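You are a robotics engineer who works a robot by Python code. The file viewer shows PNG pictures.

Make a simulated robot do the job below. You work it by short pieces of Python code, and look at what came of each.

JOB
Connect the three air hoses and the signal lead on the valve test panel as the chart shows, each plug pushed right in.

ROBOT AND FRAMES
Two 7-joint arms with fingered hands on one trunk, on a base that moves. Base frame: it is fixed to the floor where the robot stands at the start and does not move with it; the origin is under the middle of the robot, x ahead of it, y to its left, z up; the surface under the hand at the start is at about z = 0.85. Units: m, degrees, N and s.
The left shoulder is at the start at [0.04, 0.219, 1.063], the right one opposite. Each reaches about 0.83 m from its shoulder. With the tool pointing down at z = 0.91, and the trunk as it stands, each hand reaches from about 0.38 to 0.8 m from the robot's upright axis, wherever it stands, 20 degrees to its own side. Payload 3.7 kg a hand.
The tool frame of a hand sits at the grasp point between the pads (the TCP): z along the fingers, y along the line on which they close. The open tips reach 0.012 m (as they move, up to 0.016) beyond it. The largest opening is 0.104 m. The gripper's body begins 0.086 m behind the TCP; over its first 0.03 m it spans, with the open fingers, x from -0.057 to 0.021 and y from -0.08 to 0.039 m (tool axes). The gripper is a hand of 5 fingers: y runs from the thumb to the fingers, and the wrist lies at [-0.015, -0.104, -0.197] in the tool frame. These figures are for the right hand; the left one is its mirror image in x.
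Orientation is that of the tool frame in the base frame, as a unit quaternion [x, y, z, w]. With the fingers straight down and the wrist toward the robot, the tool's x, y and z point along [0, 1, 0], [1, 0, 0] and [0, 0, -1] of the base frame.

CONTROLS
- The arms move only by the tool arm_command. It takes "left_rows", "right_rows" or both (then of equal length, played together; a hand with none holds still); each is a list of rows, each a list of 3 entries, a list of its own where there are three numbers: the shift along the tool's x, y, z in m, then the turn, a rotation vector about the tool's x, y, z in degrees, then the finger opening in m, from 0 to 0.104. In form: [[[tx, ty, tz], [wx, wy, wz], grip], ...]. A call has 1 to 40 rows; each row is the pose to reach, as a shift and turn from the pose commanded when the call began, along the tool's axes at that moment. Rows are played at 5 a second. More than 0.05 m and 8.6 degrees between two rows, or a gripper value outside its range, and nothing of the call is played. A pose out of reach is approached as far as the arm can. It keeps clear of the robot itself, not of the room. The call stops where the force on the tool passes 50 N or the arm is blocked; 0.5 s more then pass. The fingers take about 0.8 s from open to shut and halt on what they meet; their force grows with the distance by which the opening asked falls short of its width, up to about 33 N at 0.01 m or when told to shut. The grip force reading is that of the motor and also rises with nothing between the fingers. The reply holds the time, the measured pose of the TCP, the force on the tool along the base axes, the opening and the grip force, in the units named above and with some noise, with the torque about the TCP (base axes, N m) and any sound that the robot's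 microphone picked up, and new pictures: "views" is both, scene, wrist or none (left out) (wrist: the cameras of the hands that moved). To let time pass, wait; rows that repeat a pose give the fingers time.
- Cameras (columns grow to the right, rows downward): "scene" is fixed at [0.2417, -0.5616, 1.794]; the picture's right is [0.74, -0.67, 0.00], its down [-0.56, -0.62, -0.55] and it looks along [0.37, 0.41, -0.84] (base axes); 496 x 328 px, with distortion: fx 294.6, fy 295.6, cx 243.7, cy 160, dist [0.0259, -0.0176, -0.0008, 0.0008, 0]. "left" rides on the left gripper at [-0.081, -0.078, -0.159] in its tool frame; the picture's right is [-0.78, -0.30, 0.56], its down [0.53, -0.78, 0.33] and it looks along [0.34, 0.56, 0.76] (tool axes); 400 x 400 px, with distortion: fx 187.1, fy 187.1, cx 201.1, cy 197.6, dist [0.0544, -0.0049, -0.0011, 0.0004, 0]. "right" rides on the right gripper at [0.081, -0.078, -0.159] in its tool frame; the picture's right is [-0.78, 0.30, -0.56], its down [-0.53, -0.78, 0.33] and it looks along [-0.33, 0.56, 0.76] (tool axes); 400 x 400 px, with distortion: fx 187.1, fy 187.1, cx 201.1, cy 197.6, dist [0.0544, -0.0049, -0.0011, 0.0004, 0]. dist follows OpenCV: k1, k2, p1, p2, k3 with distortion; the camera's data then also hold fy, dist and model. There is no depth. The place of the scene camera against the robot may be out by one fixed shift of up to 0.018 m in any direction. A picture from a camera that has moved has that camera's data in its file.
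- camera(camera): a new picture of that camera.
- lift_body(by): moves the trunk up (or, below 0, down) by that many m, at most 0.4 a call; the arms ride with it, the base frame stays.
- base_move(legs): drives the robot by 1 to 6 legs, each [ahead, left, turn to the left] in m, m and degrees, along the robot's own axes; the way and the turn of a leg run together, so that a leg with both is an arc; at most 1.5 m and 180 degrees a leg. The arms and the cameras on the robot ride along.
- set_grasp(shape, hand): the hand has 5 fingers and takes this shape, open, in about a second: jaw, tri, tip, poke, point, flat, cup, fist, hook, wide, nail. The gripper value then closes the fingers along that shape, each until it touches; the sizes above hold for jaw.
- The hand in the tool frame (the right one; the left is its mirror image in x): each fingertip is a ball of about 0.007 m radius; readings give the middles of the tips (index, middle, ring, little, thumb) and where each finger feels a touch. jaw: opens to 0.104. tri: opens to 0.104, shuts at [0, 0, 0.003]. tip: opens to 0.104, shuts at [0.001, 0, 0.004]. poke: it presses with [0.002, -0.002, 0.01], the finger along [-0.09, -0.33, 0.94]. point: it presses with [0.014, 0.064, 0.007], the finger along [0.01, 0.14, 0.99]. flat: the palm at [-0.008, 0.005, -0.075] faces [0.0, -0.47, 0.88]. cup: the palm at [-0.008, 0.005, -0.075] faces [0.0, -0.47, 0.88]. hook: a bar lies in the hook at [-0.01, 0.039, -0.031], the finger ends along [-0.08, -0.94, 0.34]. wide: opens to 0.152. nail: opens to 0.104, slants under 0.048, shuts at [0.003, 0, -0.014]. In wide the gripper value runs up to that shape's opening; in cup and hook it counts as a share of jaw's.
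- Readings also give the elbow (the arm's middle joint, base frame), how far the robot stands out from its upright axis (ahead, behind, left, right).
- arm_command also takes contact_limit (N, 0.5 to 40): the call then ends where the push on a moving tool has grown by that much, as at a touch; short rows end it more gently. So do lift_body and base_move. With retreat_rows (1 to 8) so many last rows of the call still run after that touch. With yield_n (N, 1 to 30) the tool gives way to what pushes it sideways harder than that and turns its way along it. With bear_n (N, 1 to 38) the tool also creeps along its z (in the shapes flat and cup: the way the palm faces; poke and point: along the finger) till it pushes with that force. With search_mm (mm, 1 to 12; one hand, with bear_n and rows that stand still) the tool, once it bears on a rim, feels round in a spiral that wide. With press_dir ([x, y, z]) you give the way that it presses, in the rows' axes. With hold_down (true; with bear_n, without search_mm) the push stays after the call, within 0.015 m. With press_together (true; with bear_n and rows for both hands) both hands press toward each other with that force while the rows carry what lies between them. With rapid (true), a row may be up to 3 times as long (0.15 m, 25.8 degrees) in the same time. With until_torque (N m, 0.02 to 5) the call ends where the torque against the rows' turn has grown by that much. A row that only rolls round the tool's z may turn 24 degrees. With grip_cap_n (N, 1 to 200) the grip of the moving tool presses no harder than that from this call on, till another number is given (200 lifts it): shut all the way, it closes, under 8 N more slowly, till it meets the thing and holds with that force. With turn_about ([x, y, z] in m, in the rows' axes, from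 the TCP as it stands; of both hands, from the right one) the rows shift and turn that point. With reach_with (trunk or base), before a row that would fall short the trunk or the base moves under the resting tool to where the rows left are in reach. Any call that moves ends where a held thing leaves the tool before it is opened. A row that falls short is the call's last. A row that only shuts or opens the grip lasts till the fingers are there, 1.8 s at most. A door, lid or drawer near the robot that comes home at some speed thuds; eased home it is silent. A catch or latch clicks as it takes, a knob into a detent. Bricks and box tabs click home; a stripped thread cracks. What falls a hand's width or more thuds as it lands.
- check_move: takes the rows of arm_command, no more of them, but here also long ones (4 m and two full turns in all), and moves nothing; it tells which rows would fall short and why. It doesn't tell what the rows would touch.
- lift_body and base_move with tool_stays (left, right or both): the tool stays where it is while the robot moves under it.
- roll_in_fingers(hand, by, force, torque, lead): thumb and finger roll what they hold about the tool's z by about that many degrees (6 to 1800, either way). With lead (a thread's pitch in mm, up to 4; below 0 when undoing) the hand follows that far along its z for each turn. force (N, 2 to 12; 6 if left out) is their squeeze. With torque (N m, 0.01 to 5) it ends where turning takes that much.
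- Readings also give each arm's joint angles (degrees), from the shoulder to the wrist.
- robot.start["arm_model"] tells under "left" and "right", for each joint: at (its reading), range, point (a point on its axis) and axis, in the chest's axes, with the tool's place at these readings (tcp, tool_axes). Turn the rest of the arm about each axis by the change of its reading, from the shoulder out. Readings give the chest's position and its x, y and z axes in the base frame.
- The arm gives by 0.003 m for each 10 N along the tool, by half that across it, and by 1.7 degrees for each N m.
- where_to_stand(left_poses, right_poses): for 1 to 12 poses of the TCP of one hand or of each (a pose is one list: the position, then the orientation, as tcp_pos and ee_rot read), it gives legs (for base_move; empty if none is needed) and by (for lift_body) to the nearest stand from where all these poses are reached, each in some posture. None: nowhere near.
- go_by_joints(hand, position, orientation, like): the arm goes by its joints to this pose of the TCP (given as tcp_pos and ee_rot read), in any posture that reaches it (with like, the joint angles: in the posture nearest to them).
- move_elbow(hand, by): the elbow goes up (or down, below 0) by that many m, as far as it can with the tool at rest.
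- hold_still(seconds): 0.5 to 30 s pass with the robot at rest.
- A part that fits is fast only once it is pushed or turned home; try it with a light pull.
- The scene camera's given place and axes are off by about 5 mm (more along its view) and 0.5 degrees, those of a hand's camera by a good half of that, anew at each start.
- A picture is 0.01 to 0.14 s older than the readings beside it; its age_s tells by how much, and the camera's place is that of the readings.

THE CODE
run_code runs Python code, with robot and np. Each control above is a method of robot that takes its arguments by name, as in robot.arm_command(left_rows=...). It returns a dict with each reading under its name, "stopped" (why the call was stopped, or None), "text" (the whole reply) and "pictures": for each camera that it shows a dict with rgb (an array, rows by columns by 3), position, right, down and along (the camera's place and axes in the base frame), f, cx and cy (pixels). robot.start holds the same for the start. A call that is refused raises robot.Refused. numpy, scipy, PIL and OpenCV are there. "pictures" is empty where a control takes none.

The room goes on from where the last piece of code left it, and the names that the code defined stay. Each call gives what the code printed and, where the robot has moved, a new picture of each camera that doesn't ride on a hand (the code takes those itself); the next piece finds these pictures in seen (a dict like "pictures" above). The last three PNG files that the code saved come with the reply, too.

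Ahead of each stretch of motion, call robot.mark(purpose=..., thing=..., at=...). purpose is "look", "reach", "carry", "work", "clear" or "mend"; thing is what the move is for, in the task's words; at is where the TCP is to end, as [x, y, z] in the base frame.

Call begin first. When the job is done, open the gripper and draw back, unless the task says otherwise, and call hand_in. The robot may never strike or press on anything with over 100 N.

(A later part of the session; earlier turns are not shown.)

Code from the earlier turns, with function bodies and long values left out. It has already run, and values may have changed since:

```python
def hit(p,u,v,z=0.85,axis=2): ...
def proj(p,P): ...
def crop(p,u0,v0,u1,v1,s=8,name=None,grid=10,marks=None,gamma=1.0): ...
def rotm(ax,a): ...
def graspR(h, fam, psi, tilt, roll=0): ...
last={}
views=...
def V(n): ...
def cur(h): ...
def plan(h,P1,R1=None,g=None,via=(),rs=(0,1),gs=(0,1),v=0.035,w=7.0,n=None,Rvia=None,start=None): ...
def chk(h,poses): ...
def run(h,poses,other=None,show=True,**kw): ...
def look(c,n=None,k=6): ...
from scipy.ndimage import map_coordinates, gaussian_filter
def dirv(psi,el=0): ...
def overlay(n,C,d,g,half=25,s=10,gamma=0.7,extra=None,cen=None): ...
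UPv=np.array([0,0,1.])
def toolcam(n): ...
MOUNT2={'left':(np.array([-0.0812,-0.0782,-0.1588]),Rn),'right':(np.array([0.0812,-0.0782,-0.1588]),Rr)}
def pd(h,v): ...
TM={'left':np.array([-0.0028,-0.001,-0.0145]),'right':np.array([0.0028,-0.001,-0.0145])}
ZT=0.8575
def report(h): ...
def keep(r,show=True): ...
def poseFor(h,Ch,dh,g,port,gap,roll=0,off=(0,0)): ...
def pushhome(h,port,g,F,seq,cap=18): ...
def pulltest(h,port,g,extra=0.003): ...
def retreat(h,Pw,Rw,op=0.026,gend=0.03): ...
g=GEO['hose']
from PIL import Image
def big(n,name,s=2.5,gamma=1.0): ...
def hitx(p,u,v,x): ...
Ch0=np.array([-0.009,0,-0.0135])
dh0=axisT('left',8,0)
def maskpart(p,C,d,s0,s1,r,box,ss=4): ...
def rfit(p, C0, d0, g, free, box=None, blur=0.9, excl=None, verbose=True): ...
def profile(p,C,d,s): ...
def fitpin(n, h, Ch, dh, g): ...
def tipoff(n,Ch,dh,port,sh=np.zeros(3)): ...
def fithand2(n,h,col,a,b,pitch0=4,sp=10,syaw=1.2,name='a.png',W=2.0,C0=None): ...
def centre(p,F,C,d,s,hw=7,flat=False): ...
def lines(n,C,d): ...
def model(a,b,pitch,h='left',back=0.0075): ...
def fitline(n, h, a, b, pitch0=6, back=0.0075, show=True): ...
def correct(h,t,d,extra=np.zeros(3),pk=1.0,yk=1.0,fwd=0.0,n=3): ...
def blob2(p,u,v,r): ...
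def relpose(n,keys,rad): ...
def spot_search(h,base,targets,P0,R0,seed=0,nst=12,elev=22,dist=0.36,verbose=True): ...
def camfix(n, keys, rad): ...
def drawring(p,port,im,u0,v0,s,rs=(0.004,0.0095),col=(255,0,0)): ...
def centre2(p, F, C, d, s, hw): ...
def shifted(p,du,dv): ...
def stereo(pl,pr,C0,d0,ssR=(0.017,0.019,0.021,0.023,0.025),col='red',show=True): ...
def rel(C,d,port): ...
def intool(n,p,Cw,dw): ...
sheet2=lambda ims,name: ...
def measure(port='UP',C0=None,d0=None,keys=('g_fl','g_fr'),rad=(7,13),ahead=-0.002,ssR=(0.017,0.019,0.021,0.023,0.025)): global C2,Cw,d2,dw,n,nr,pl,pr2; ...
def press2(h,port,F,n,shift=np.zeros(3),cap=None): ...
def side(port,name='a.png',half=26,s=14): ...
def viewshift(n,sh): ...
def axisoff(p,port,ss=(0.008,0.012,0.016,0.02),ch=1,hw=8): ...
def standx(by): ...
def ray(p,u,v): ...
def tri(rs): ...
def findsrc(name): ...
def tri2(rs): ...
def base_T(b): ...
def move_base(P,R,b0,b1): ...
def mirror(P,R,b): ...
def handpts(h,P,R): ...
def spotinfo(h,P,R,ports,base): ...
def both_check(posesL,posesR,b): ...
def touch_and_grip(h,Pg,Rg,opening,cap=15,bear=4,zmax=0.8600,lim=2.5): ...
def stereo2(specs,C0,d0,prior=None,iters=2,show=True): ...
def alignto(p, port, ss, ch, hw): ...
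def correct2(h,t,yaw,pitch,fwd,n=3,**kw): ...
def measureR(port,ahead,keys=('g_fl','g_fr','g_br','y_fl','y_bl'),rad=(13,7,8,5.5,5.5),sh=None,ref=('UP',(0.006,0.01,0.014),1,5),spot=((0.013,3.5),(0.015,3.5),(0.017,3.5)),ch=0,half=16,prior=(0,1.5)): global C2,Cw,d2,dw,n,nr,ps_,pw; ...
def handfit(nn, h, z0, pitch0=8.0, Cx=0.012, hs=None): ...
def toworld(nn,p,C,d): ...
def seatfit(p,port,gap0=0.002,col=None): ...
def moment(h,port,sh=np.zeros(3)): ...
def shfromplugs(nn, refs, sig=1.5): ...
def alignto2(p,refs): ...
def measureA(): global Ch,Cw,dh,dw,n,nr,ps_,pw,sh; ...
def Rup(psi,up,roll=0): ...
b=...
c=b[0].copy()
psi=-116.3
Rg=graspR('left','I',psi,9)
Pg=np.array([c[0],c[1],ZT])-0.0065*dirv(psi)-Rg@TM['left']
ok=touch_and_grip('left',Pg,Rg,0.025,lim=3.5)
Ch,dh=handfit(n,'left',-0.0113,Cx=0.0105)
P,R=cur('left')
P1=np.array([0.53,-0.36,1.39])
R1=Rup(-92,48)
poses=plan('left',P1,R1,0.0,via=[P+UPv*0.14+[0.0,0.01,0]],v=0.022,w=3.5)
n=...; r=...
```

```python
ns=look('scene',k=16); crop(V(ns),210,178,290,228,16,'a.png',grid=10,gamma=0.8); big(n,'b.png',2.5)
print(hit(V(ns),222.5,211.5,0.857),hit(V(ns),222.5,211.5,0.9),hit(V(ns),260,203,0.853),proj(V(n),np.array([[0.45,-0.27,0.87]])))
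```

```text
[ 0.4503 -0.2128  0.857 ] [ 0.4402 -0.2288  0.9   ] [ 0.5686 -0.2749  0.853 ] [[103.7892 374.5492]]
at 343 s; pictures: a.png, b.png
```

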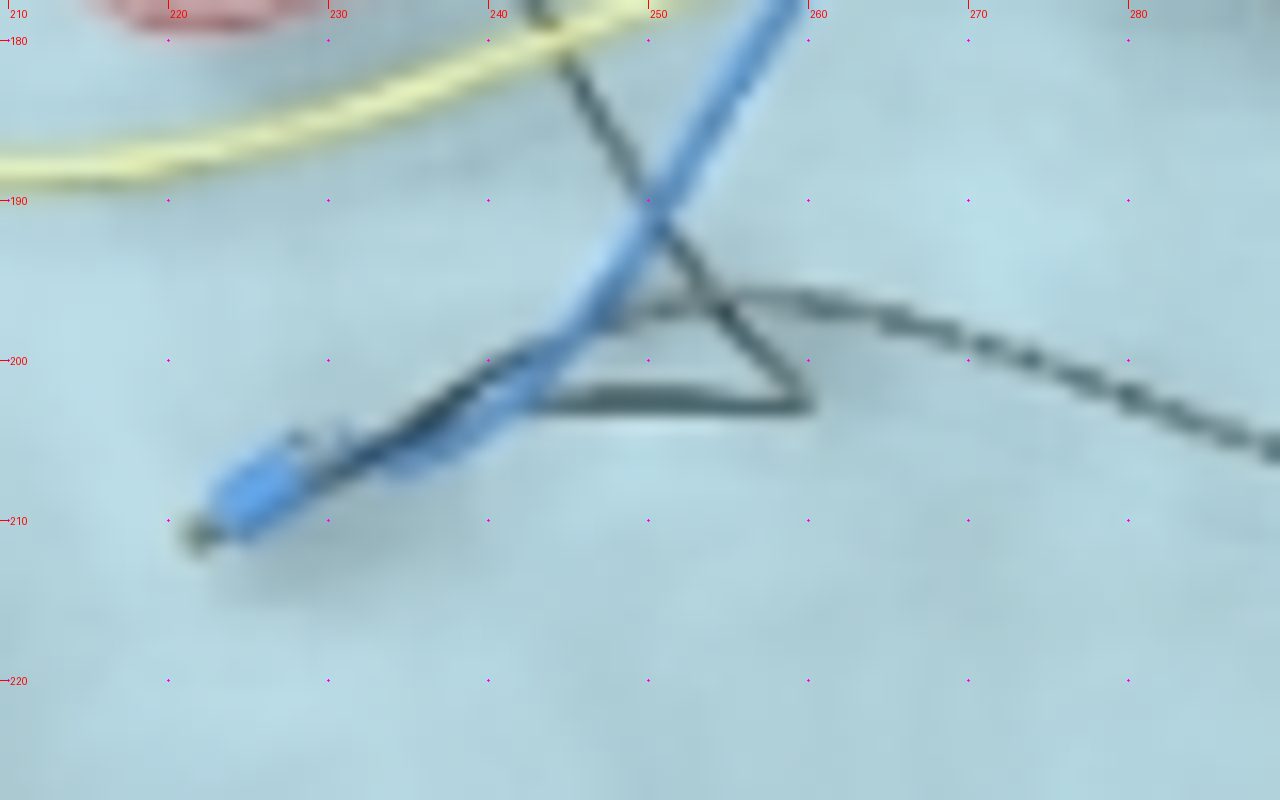

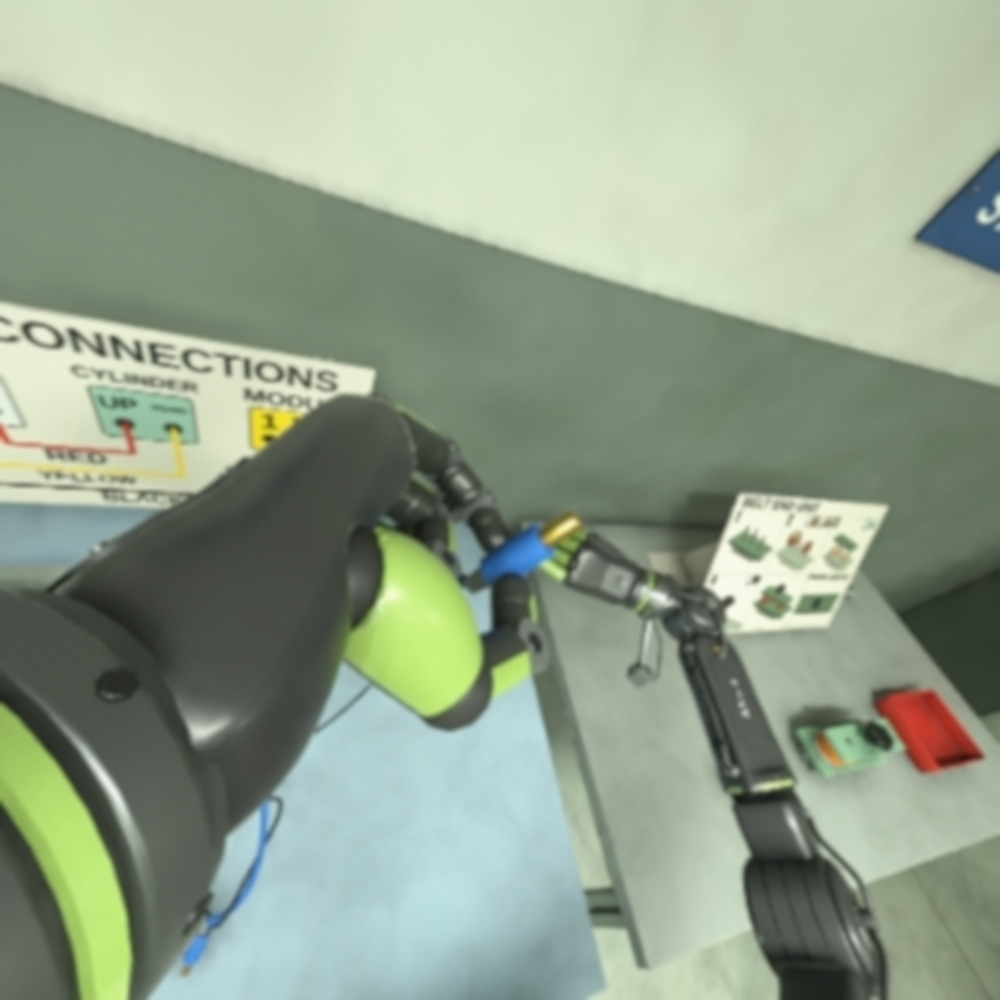

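```python
n=look('left',k=16); crop(V(n),60,305,140,400,11,'a.png',grid=10,gamma=0.8)
print('tip',tri([(V(ns),222,211),(V(n),185/2.5,972/2.5)]))
print('rear',tri([(V(ns),230.5,205),(V(n),212/2.5,922/2.5)]))
print('black bend',tri([(V(ns),260,202.7),(V(n),281/2.5,800/2.5)]))
S_prev=[k for k in views if k[0]=='S'][-3]; print(S_prev); crop(V(S_prev),205,188,285,240,14,'b.png',grid=10,gamma=0.8)
```

```text
tip (array([ 0.4499, -0.211 ,  0.8588]), [array([ 0.04, -0.  ]), array([-0.05,  0.08])])
rear (array([ 0.4739, -0.2323,  0.9066]), [array([ 0.47, -0.04]), array([-0.52,  0.94])])
black bend (array([ 0.5492, -0.2918,  0.9105]), [array([ 0.15, -0.04]), array([-0.11,  0.23])])
S173
at 343 s; pictures: a.png, b.png
```

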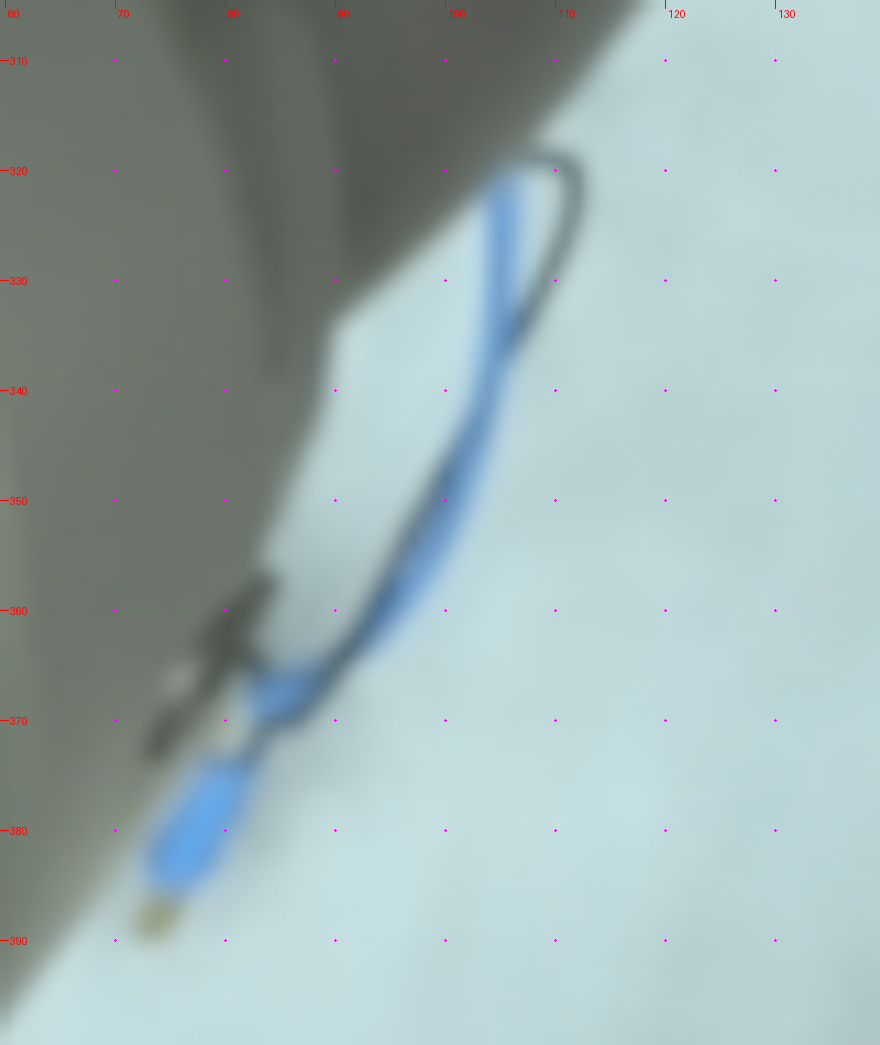

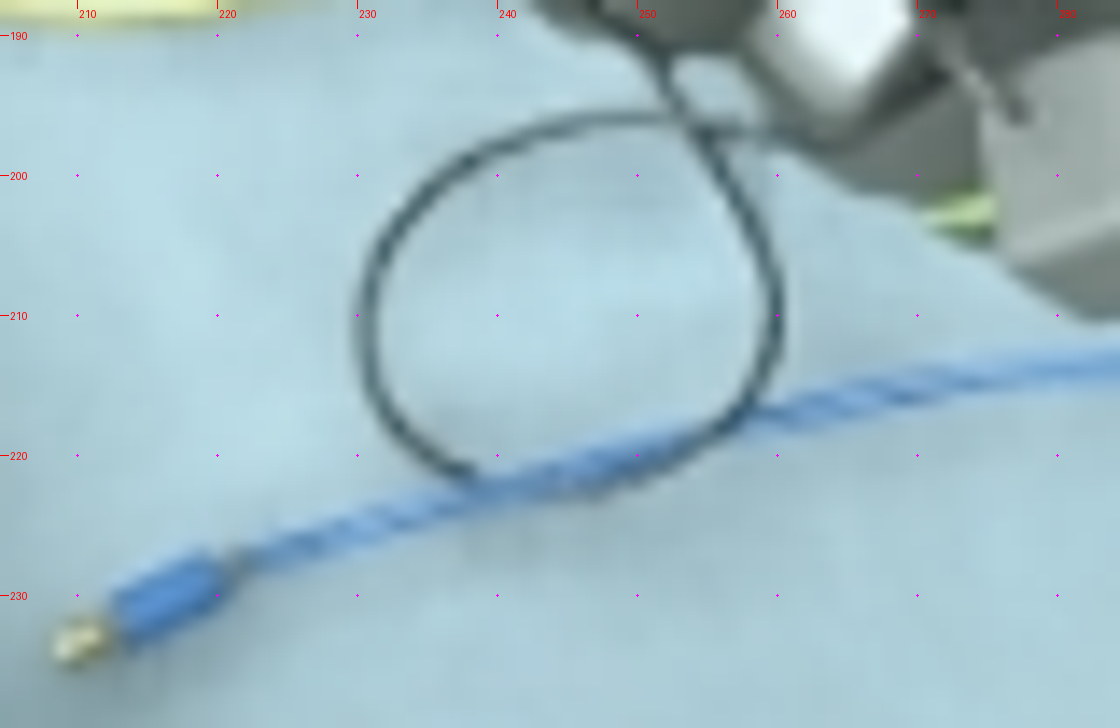

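```python
P,R=cur('left')
P1=np.array([0.535,-0.42,1.48])
poses=plan('left',P1,R,0.0,via=[P+UPv*0.05+[0,-0.015,0]],v=0.015)
r=chk('left',poses)
if 'every row' in r['text']:
    r=run('left',poses,show=False); report('left')
    n=look('left',k=10); crop(V(n),60,290,170,400,8,'a.png',grid=10,gamma=0.8)
    ns=look('scene',k=10); crop(V(ns),200,160,340,250,9,'b.png',grid=10,gamma=0.8)
```

```text
9 rows: every row is in reach
left fingertips at the last pose, as now bent (base frame): [[0.544, -0.411, 1.491], [0.534, -0.367, 1.504], [0.532, -0.351, 1.495], [0.531, -0.341, 1.487], [0.52, -0.409, 1.49]]
left tcp [0.5335, -0.4195, 1.4808] F [ 0.1  1.  -0.8] w 0.0062 gf 14.6 touch [[-0.0033, 0.0049, -0.0124], None, None, None, [-0.0034, -0.0076, -0.0142]] tips [-0.0039, 0.0091, -0.0131] [-0.0025, -0.0128, -0.0146] q [116.3, 5.7, -42.2, 74.7, 69.3, -88.9, 97.2] stop None []
at 346 s; pictures: scene, a.png, b.png
```

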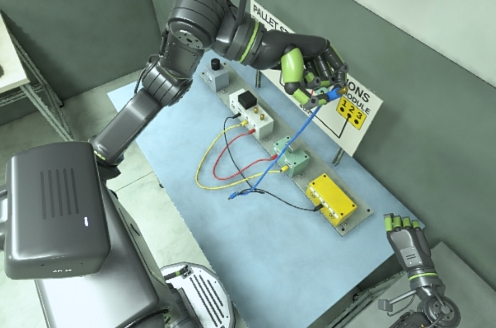

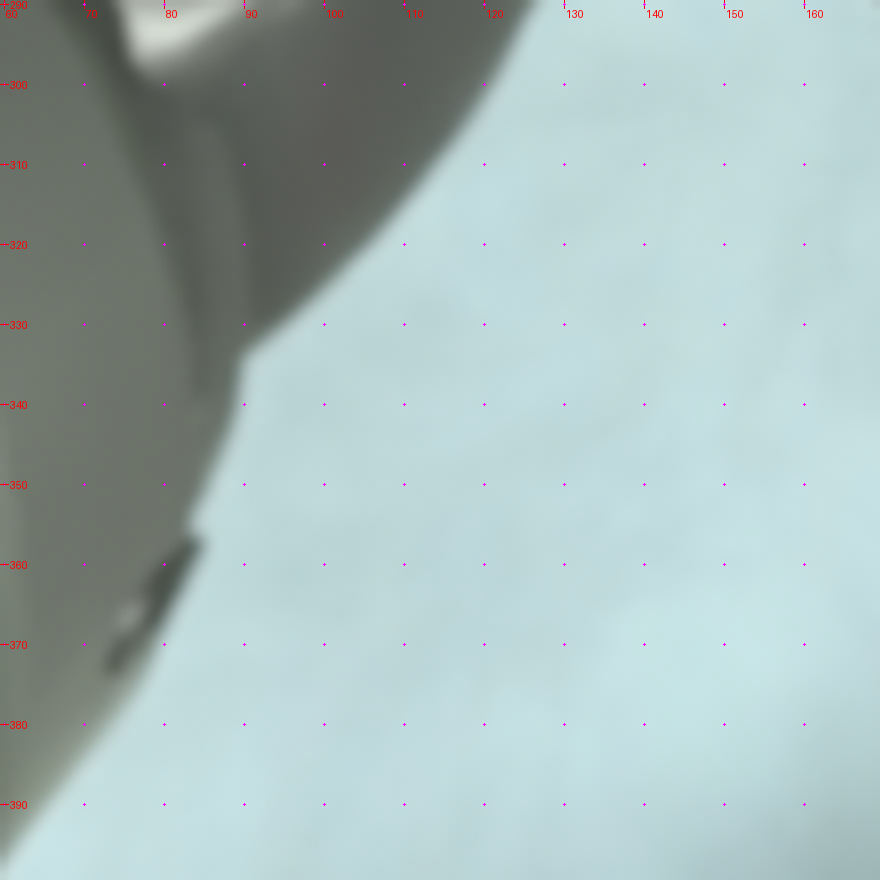

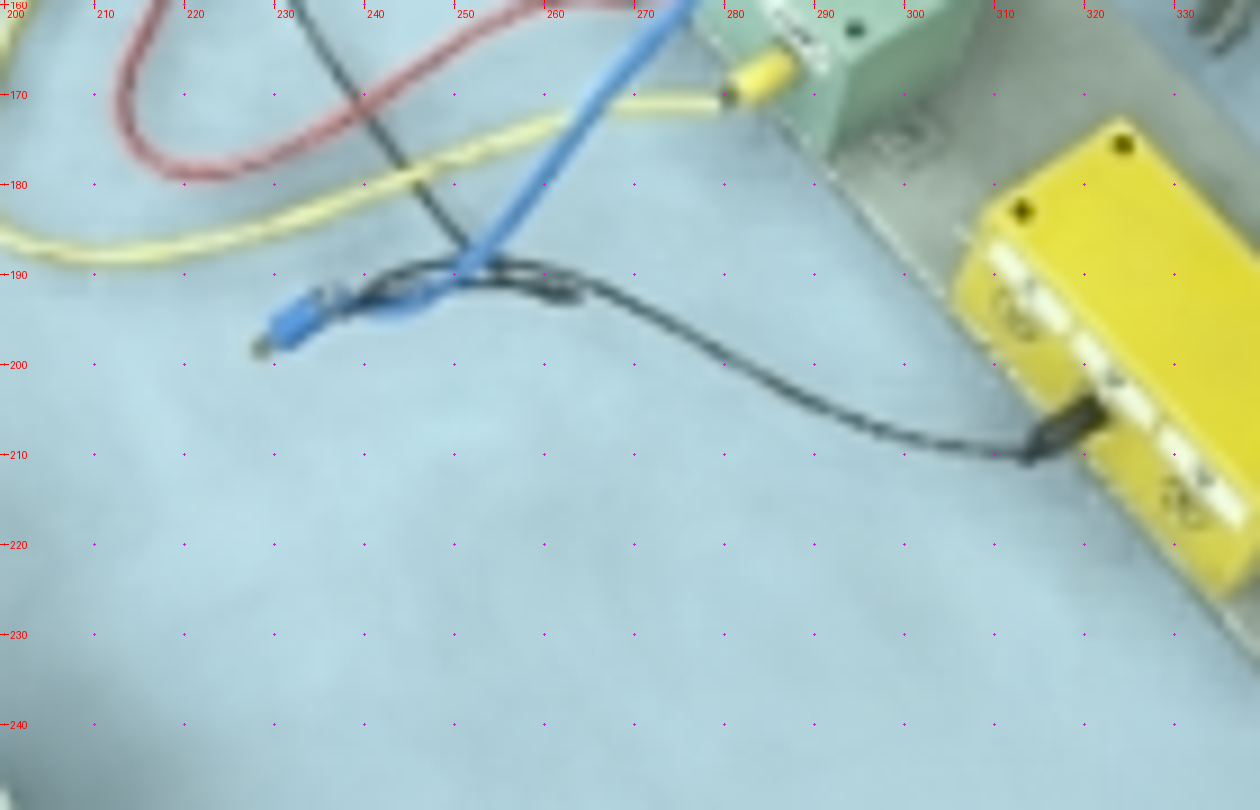

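```python
Pr,Rr=cur('right'); tcR,RmR=MOUNT2['right']; camR=Pr+Rr@tcR
Hk=hit(V(ns),239,192.5,0.97); print(Hk)
for yw in [20,25,30,35]:
    R_=rotm(UPv,np.radians(yw))@Rr; s='%d:'%yw
    for T in [Hk,Hk-UPv*0.11,Hk+[-0.05,0.1,-0.1],np.array([0.55,-0.2,0.86])]:
        v=(R_@RmR).T@(T-camR); s+=' (%.0f,%.0f)'%(201+187*v[0]/v[2],198+187*v[1]/v[2])
    print(s)
R_=rotm(UPv,np.radians(28))@Rr; P_=camR-R_@tcR
bI=(standx(0.06),0.06,-7.9); spotinfo('right',*move_base(P_,R_,tuple(last['robot x, y, heading']),bI),['P','OUT'],bI)
poses=plan('right',P_,R_,0.03,w=6); r=chk('right',poses)
if 'every row' in r['text']:
    robot.mark(purpose='look',thing='blue hose caught in the curl of the signal lead',at=[float(x) for x in P_])
    run('right',poses,show=False)
    nr=look('right',k=10); big(nr,'a.png',2.5); ns=look('scene',k=10); crop(V(ns),200,160,340,250,9,'b.png',grid=10,gamma=0.8)
```

```text
[ 0.5028 -0.2407  0.97  ]
20: (99,51) (34,60) (47,33) (58,90)
25: (109,77) (48,87) (62,63) (69,113)
30: (117,100) (60,110) (74,88) (79,134)
35: (124,121) (70,132) (84,111) (87,153)
P px 121 195 d 0.54 el 15 az 13
OUT px 131 181 d 0.72 el 11 az 9
TCP [ 0.707 -0.233  1.048] cam [ 0.59  -0.388  1.034] max fwd 0.041 min z over panel 1.034 min z 1.004
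q [ 77.  40. -77.  41. -14.  86.  45.] e 0.000 m 29 elbow [ 0.37 -0.38  1.13] wrist [ 0.65 -0.44  1.1 ]
7 rows: every row is in reach
right fingertips at the last pose, as now bent (base frame): [[0.651, -0.537, 1.067], [0.65, -0.58, 1.076], [0.66, -0.589, 1.09], [0.665, -0.596, 1.1], [0.667, -0.571, 1.043]]
at 352 s; pictures: scene, a.png, b.png
```

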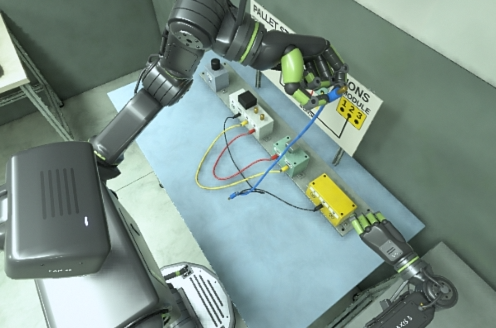

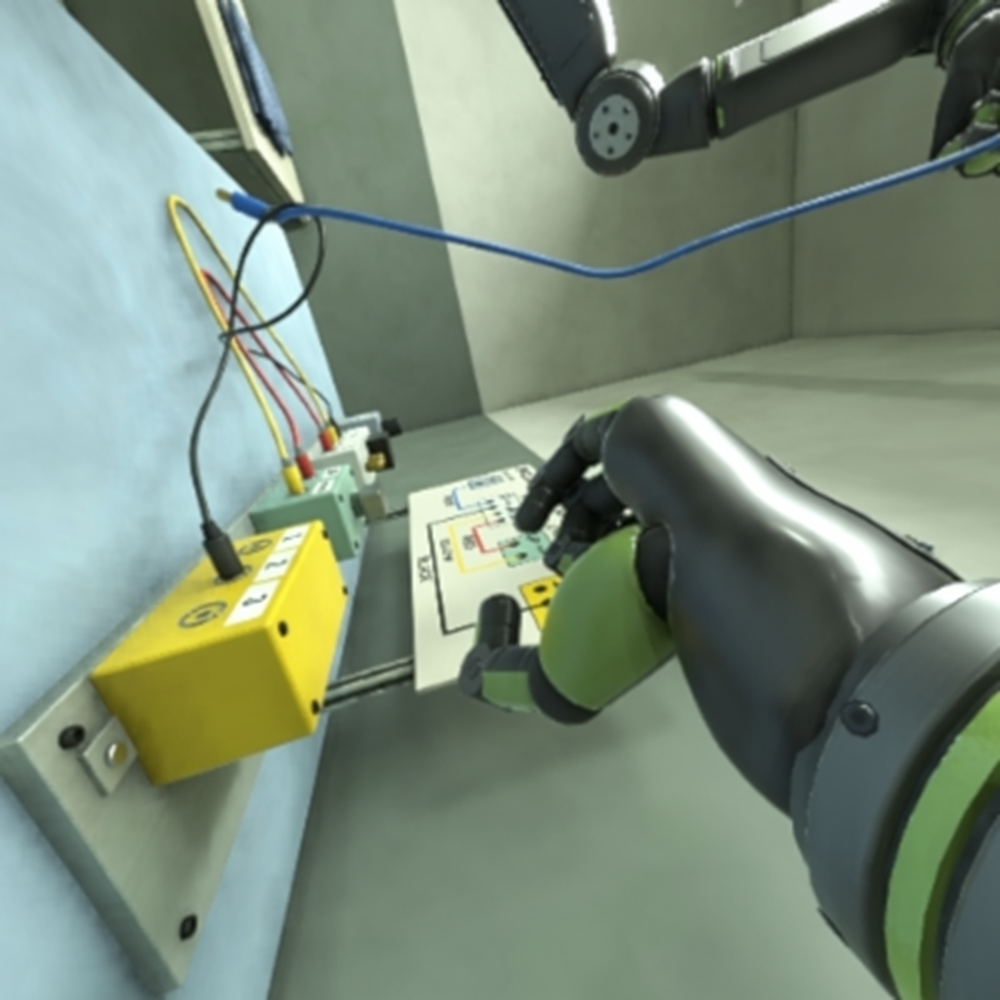

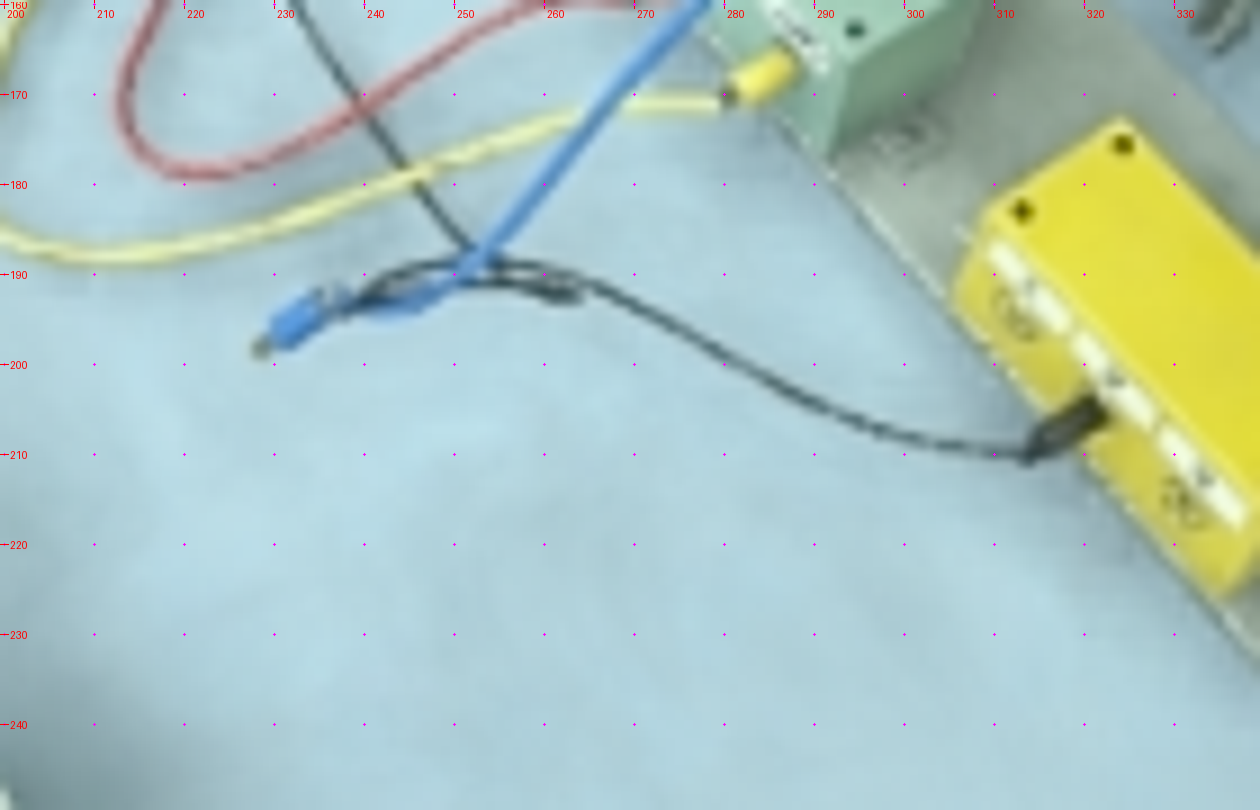

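```python
def upright(p,T,half=0.14,res=900):
    # redraw a view as seen by an upright camera at the same place, centred on T
    o=np.array(p['position']); f=(T-o); dist=np.linalg.norm(f); f/=dist; r_=np.cross(f,UPv); r_/=np.linalg.norm(r_); u_=np.cross(r_,f)
    k=np.linspace(-half,half,res); X=T[None,None]+k[None,:,None]*r_-k[:,None,None]*u_
    q=proj(p,X.reshape(-1,3)); a=np.stack([map_coordinates(p['rgb'][...,c_].astype(float),[q[:,1],q[:,0]],order=3,mode='constant') for c_ in range(3)],-1).reshape(res,res,3)
    return Image.fromarray(np.clip(a,0,255).astype(np.uint8))
upright(V(nr),np.array([0.54,-0.25,0.95])).save('a.png')
crop(V(nr),75,65,145,150,11,'b.png',grid=10,gamma=0.8)
for nm,s_,r_ in [('tip',(228.5,198.3),(220/2.5,192/2.5)),('ferrule end',(236.8,192.3),(268/2.5,213/2.5)),('hook',(240,192.8),(285/2.5,207/2.5)),('ring far',(263.5,192),(270/2.5,323/2.5))]:
    print(nm,tri([(V(ns),*s_),(V(nr),*r_)]))
```

```text
tip (array([ 0.477 , -0.2173,  0.9282]), [array([-0.07,  0.11]), array([0.19, 0.24])])
ferrule end (array([ 0.4986, -0.2326,  0.9605]), [array([-0.46,  0.67]), array([1.04, 1.35])])
hook (array([ 0.4989, -0.2471,  0.9766]), [array([-0.6 ,  0.87]), array([1.31, 1.76])])
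ring far (array([ 0.5716, -0.2814,  0.9408]), [array([-0.16,  0.19]), array([0.33, 0.38])])
at 352 s; pictures: a.png, b.png
```

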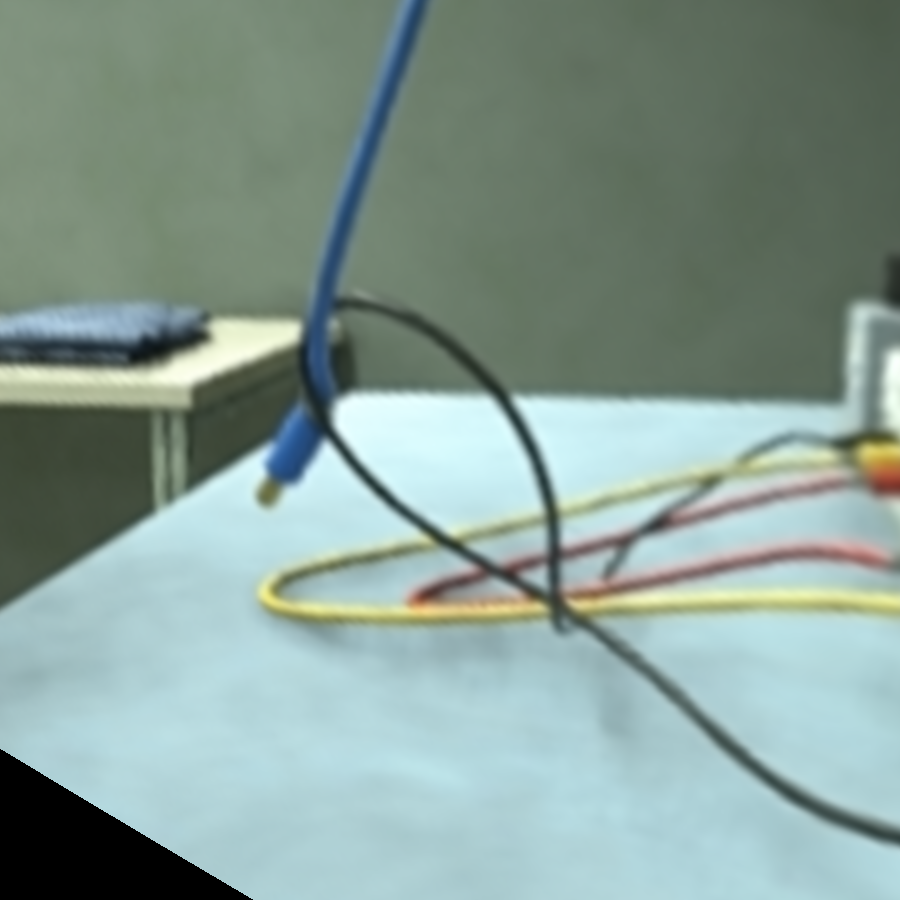

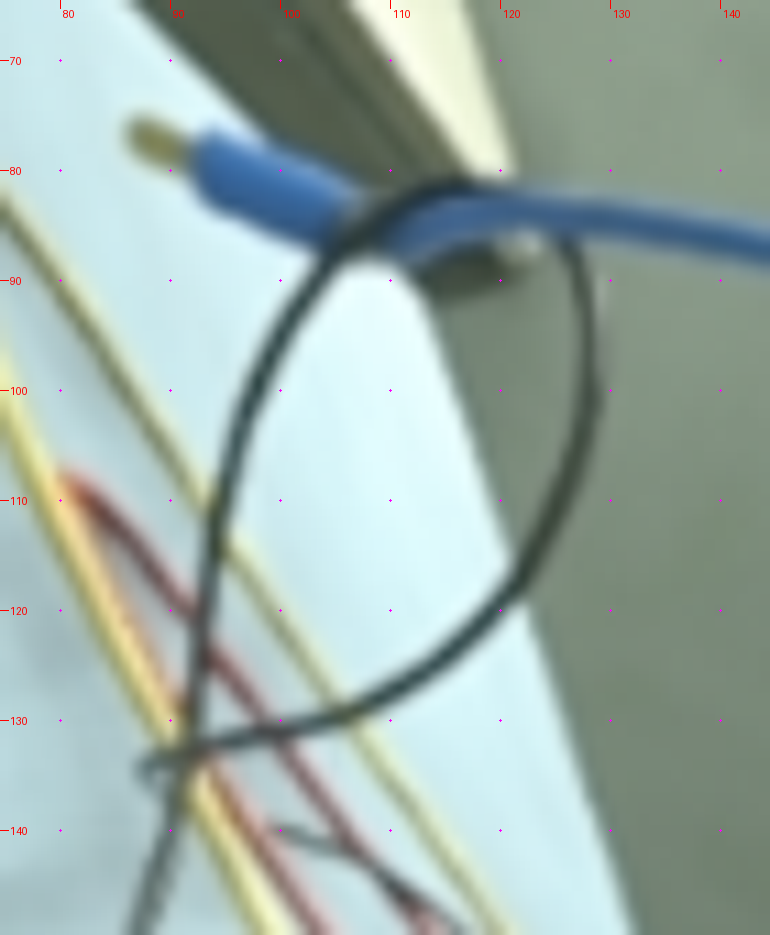

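```python
def watch(T=(0.54,-0.25,0.95),half=0.15):
    global nr,ns
    nr=look('right',k=6); ns=look('scene',k=6)
    a_=upright(V(nr),np.array(T),half=half,res=700); u,v=proj(V(ns),np.array(T))[0]
    sheet2([a_,crop(V(ns),int(u-50),int(v-50),int(u+50),int(v+50),7,None,grid=10,gamma=0.8)],'a.png')
P,R=cur('left'); P1=np.array([0.575,-0.285,1.48])
poses=plan('left',P1,R,0.0,v=0.016); r=chk('left',poses)
if 'every row' in r['text']:
    robot.mark(purpose='mend',thing='blue hose: free its end from the curl of the signal lead',at=[float(x) for x in P1])
    run('left',poses,show=False); report('left'); watch()
```

```text
11 rows: every row is in reach
left fingertips at the last pose, as now bent (base frame): [[0.587, -0.276, 1.488], [0.576, -0.23, 1.502], [0.576, -0.215, 1.493], [0.575, -0.205, 1.485], [0.565, -0.273, 1.489]]
left tcp [0.5787, -0.2842, 1.4763] F [ 0.3  0.6 -1.6] w 0.0071 gf 6.8 touch [[-0.0038, 0.0044, -0.0131], None, None, None, [-0.0036, -0.0074, -0.0143]] tips [-0.003, 0.0103, -0.0131] [-0.0025, -0.0128, -0.0146] q [110.7, 21.7, -35.6, 79.2, 76.8, -92.9, 85.7] stop None []
at 355 s; pictures: scene, a.png
```

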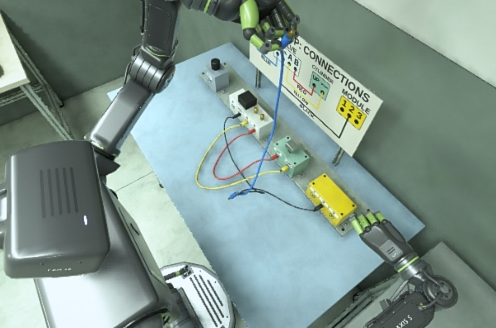

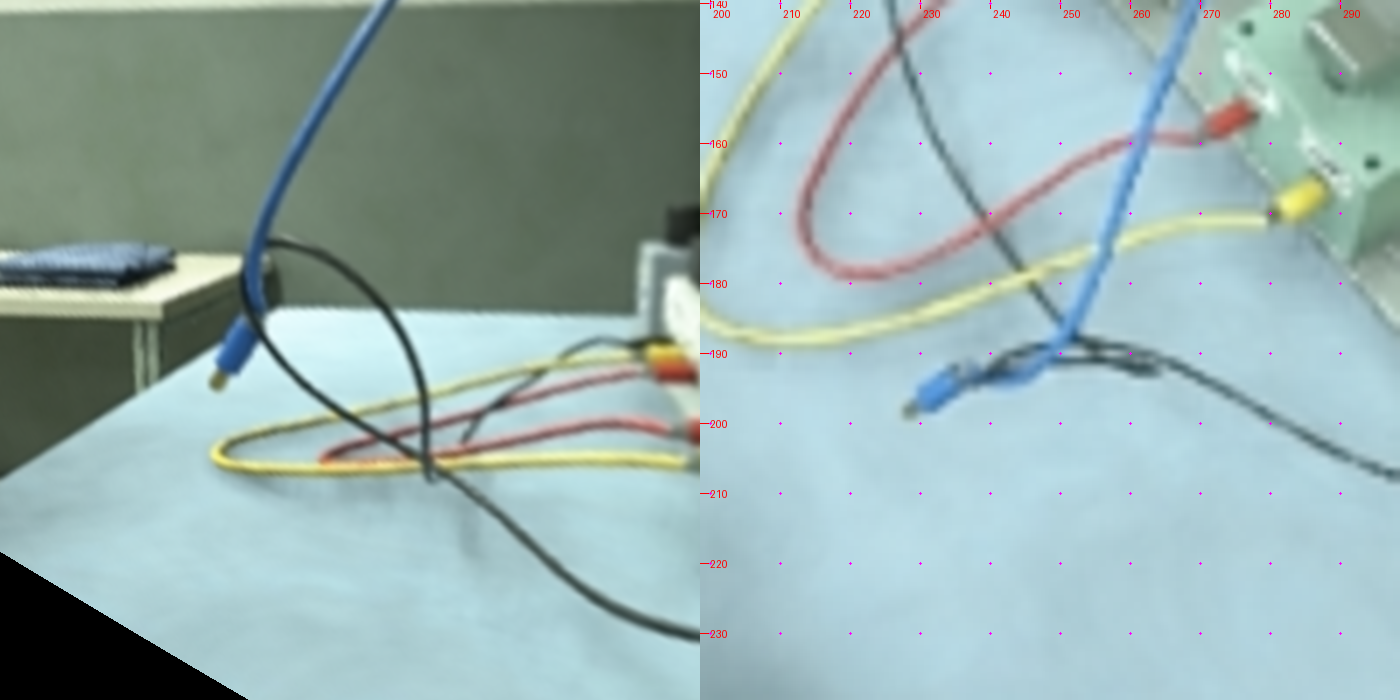

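```python
P,R=cur('left'); P1=np.array([0.655,-0.13,1.48])
poses=plan('left',P1,R,0.0,v=0.016); r=chk('left',poses)
if 'every row' in r['text']:
    robot.mark(purpose='mend',thing='blue hose: free its end from the curl of the signal lead',at=[float(x) for x in P1])
    run('left',poses,show=False); report('left'); watch()
```

```text
13 rows: every row is in reach
left fingertips at the last pose, as now bent (base frame): [[0.665, -0.122, 1.491], [0.653, -0.076, 1.506], [0.653, -0.062, 1.496], [0.652, -0.052, 1.488], [0.642, -0.119, 1.492]]
left tcp [0.6549, -0.1285, 1.4811] F [-1.1  1.  -0.9] w 0.0072 gf 6.7 touch [[-0.0033, 0.005, -0.0125], None, None, None, [-0.0038, -0.0076, -0.0132]] tips [-0.003, 0.0103, -0.0131] [-0.003, -0.0135, -0.0145] q [112.1, 31.2, -30.2, 57.3, 80.4, -96.5, 58.4] stop None []
at 359 s; pictures: scene, a.png
```

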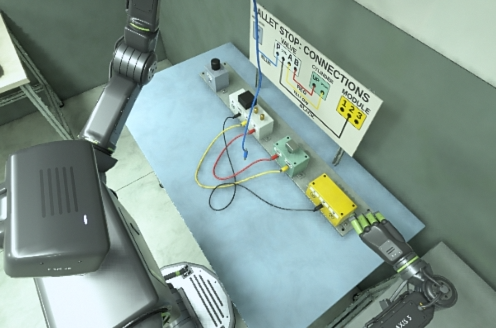

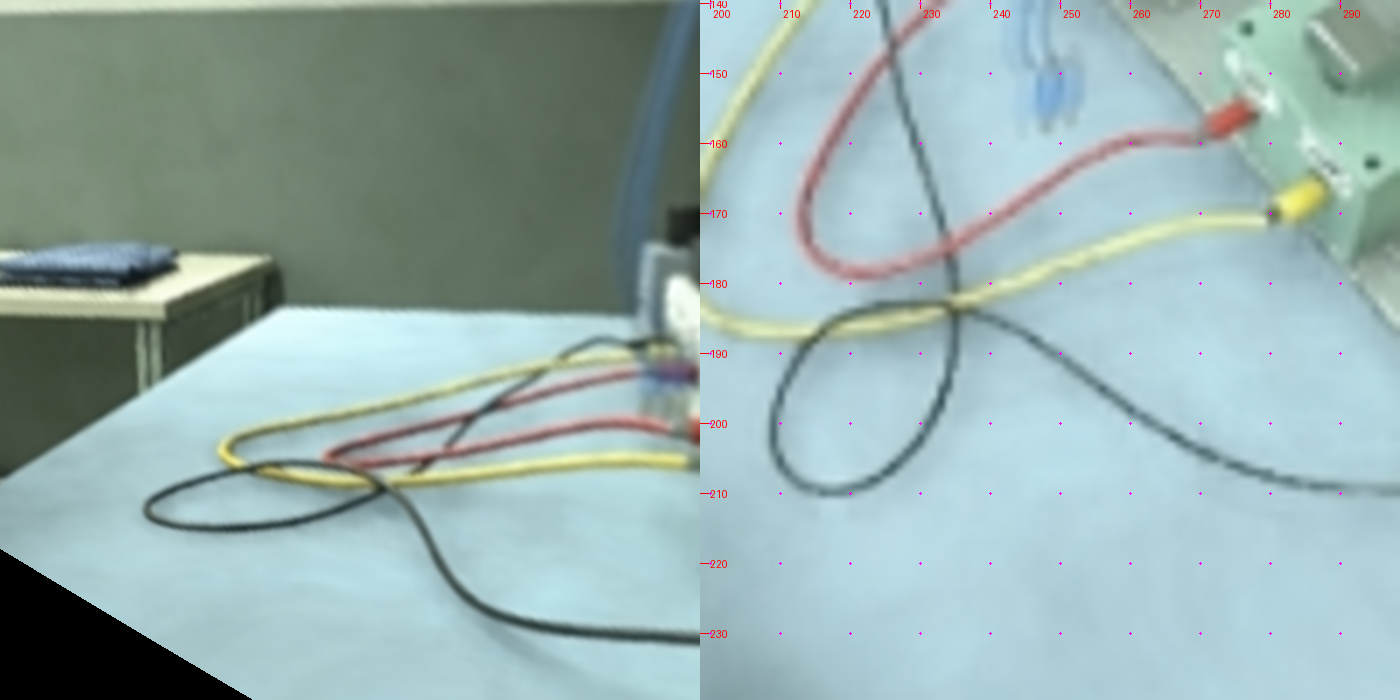

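```python
nr=look('right',k=1); ns=look('scene',k=1)
def bluepts(p,box):
    a=p['rgb'].astype(float); u0,v0,u1,v1=box; m=(a[v0:v1,u0:u1,2]-a[v0:v1,u0:u1,0]>62)&(a[v0:v1,u0:u1,0]<125); yy,xx=np.nonzero(m); return xx+u0,yy+v0
sheet2([crop(V(nr),70,120,150,200,9,None,grid=10,gamma=0.8),crop(V(ns),210,110,290,190,9,None,grid=10,gamma=0.8)],'a.png')
n=look('left',k=4); overlay(toolcam(n),Ch,dh,g,half=32,s=11,gamma=0.6).save('b.png')
```

```text
at 362 s; pictures: a.png, b.png
```

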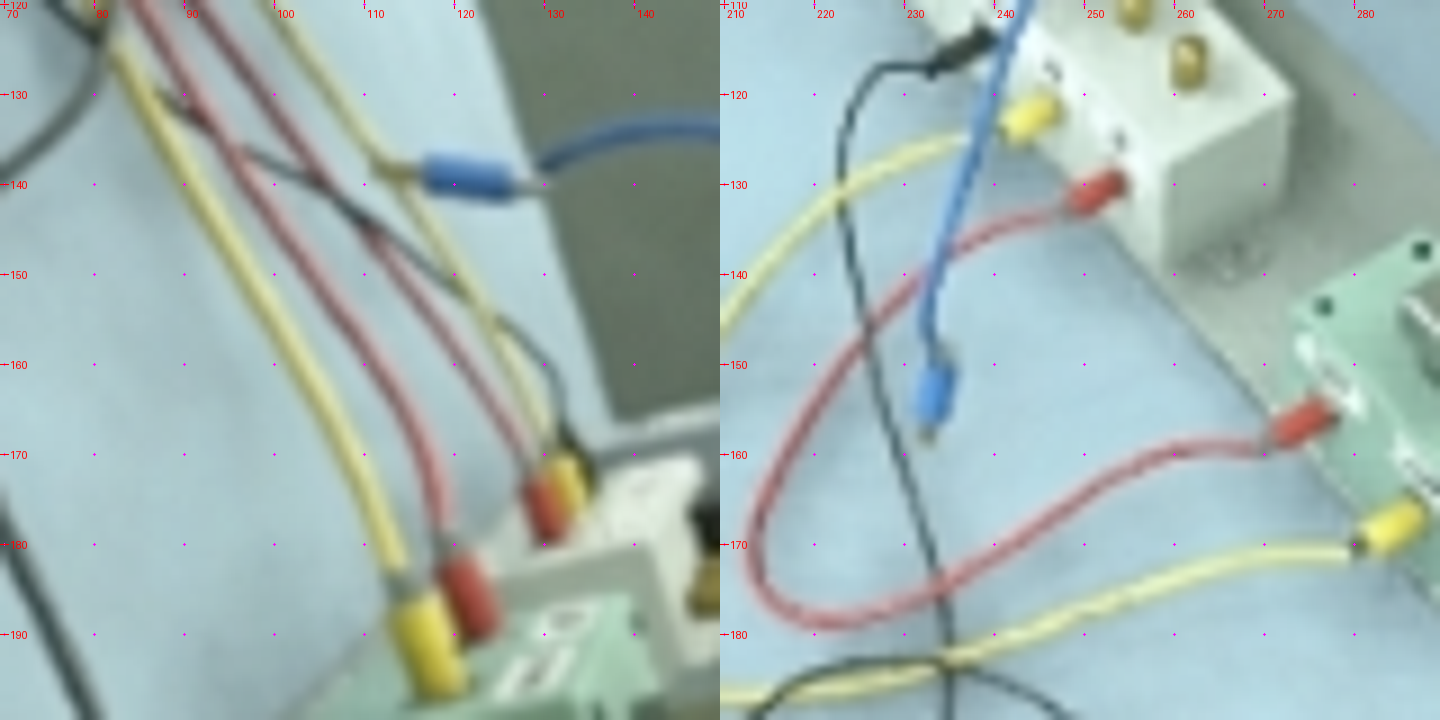

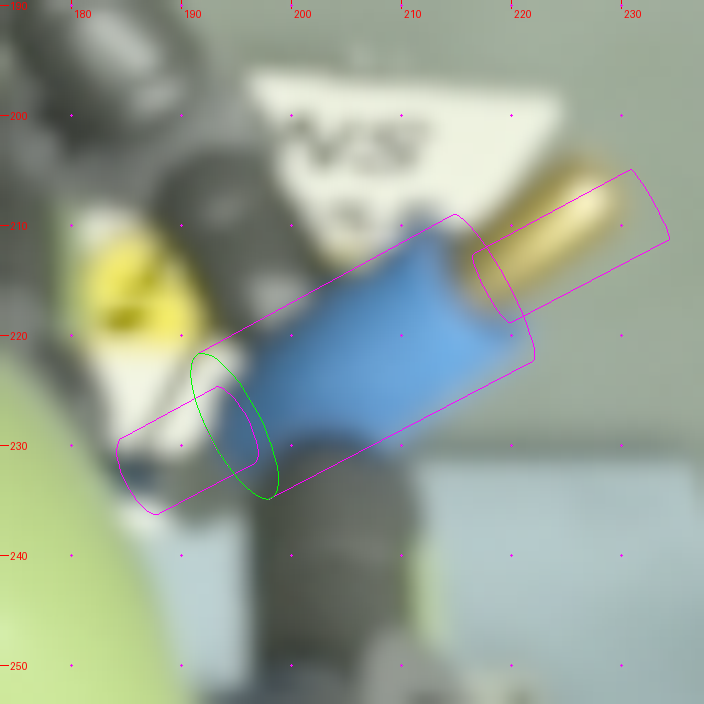

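```python
nl=look('left',k=8); nr=look('right',k=6); ns=look('scene',k=6)
print(nl,nr,ns)
big(nl,'a.png',2.5); big(ns,'b.png',2.5); big(nr,'c.png',2.5)
```

```text
L190 R191 S192
at 366 s; pictures: a.png, b.png, c.png
```

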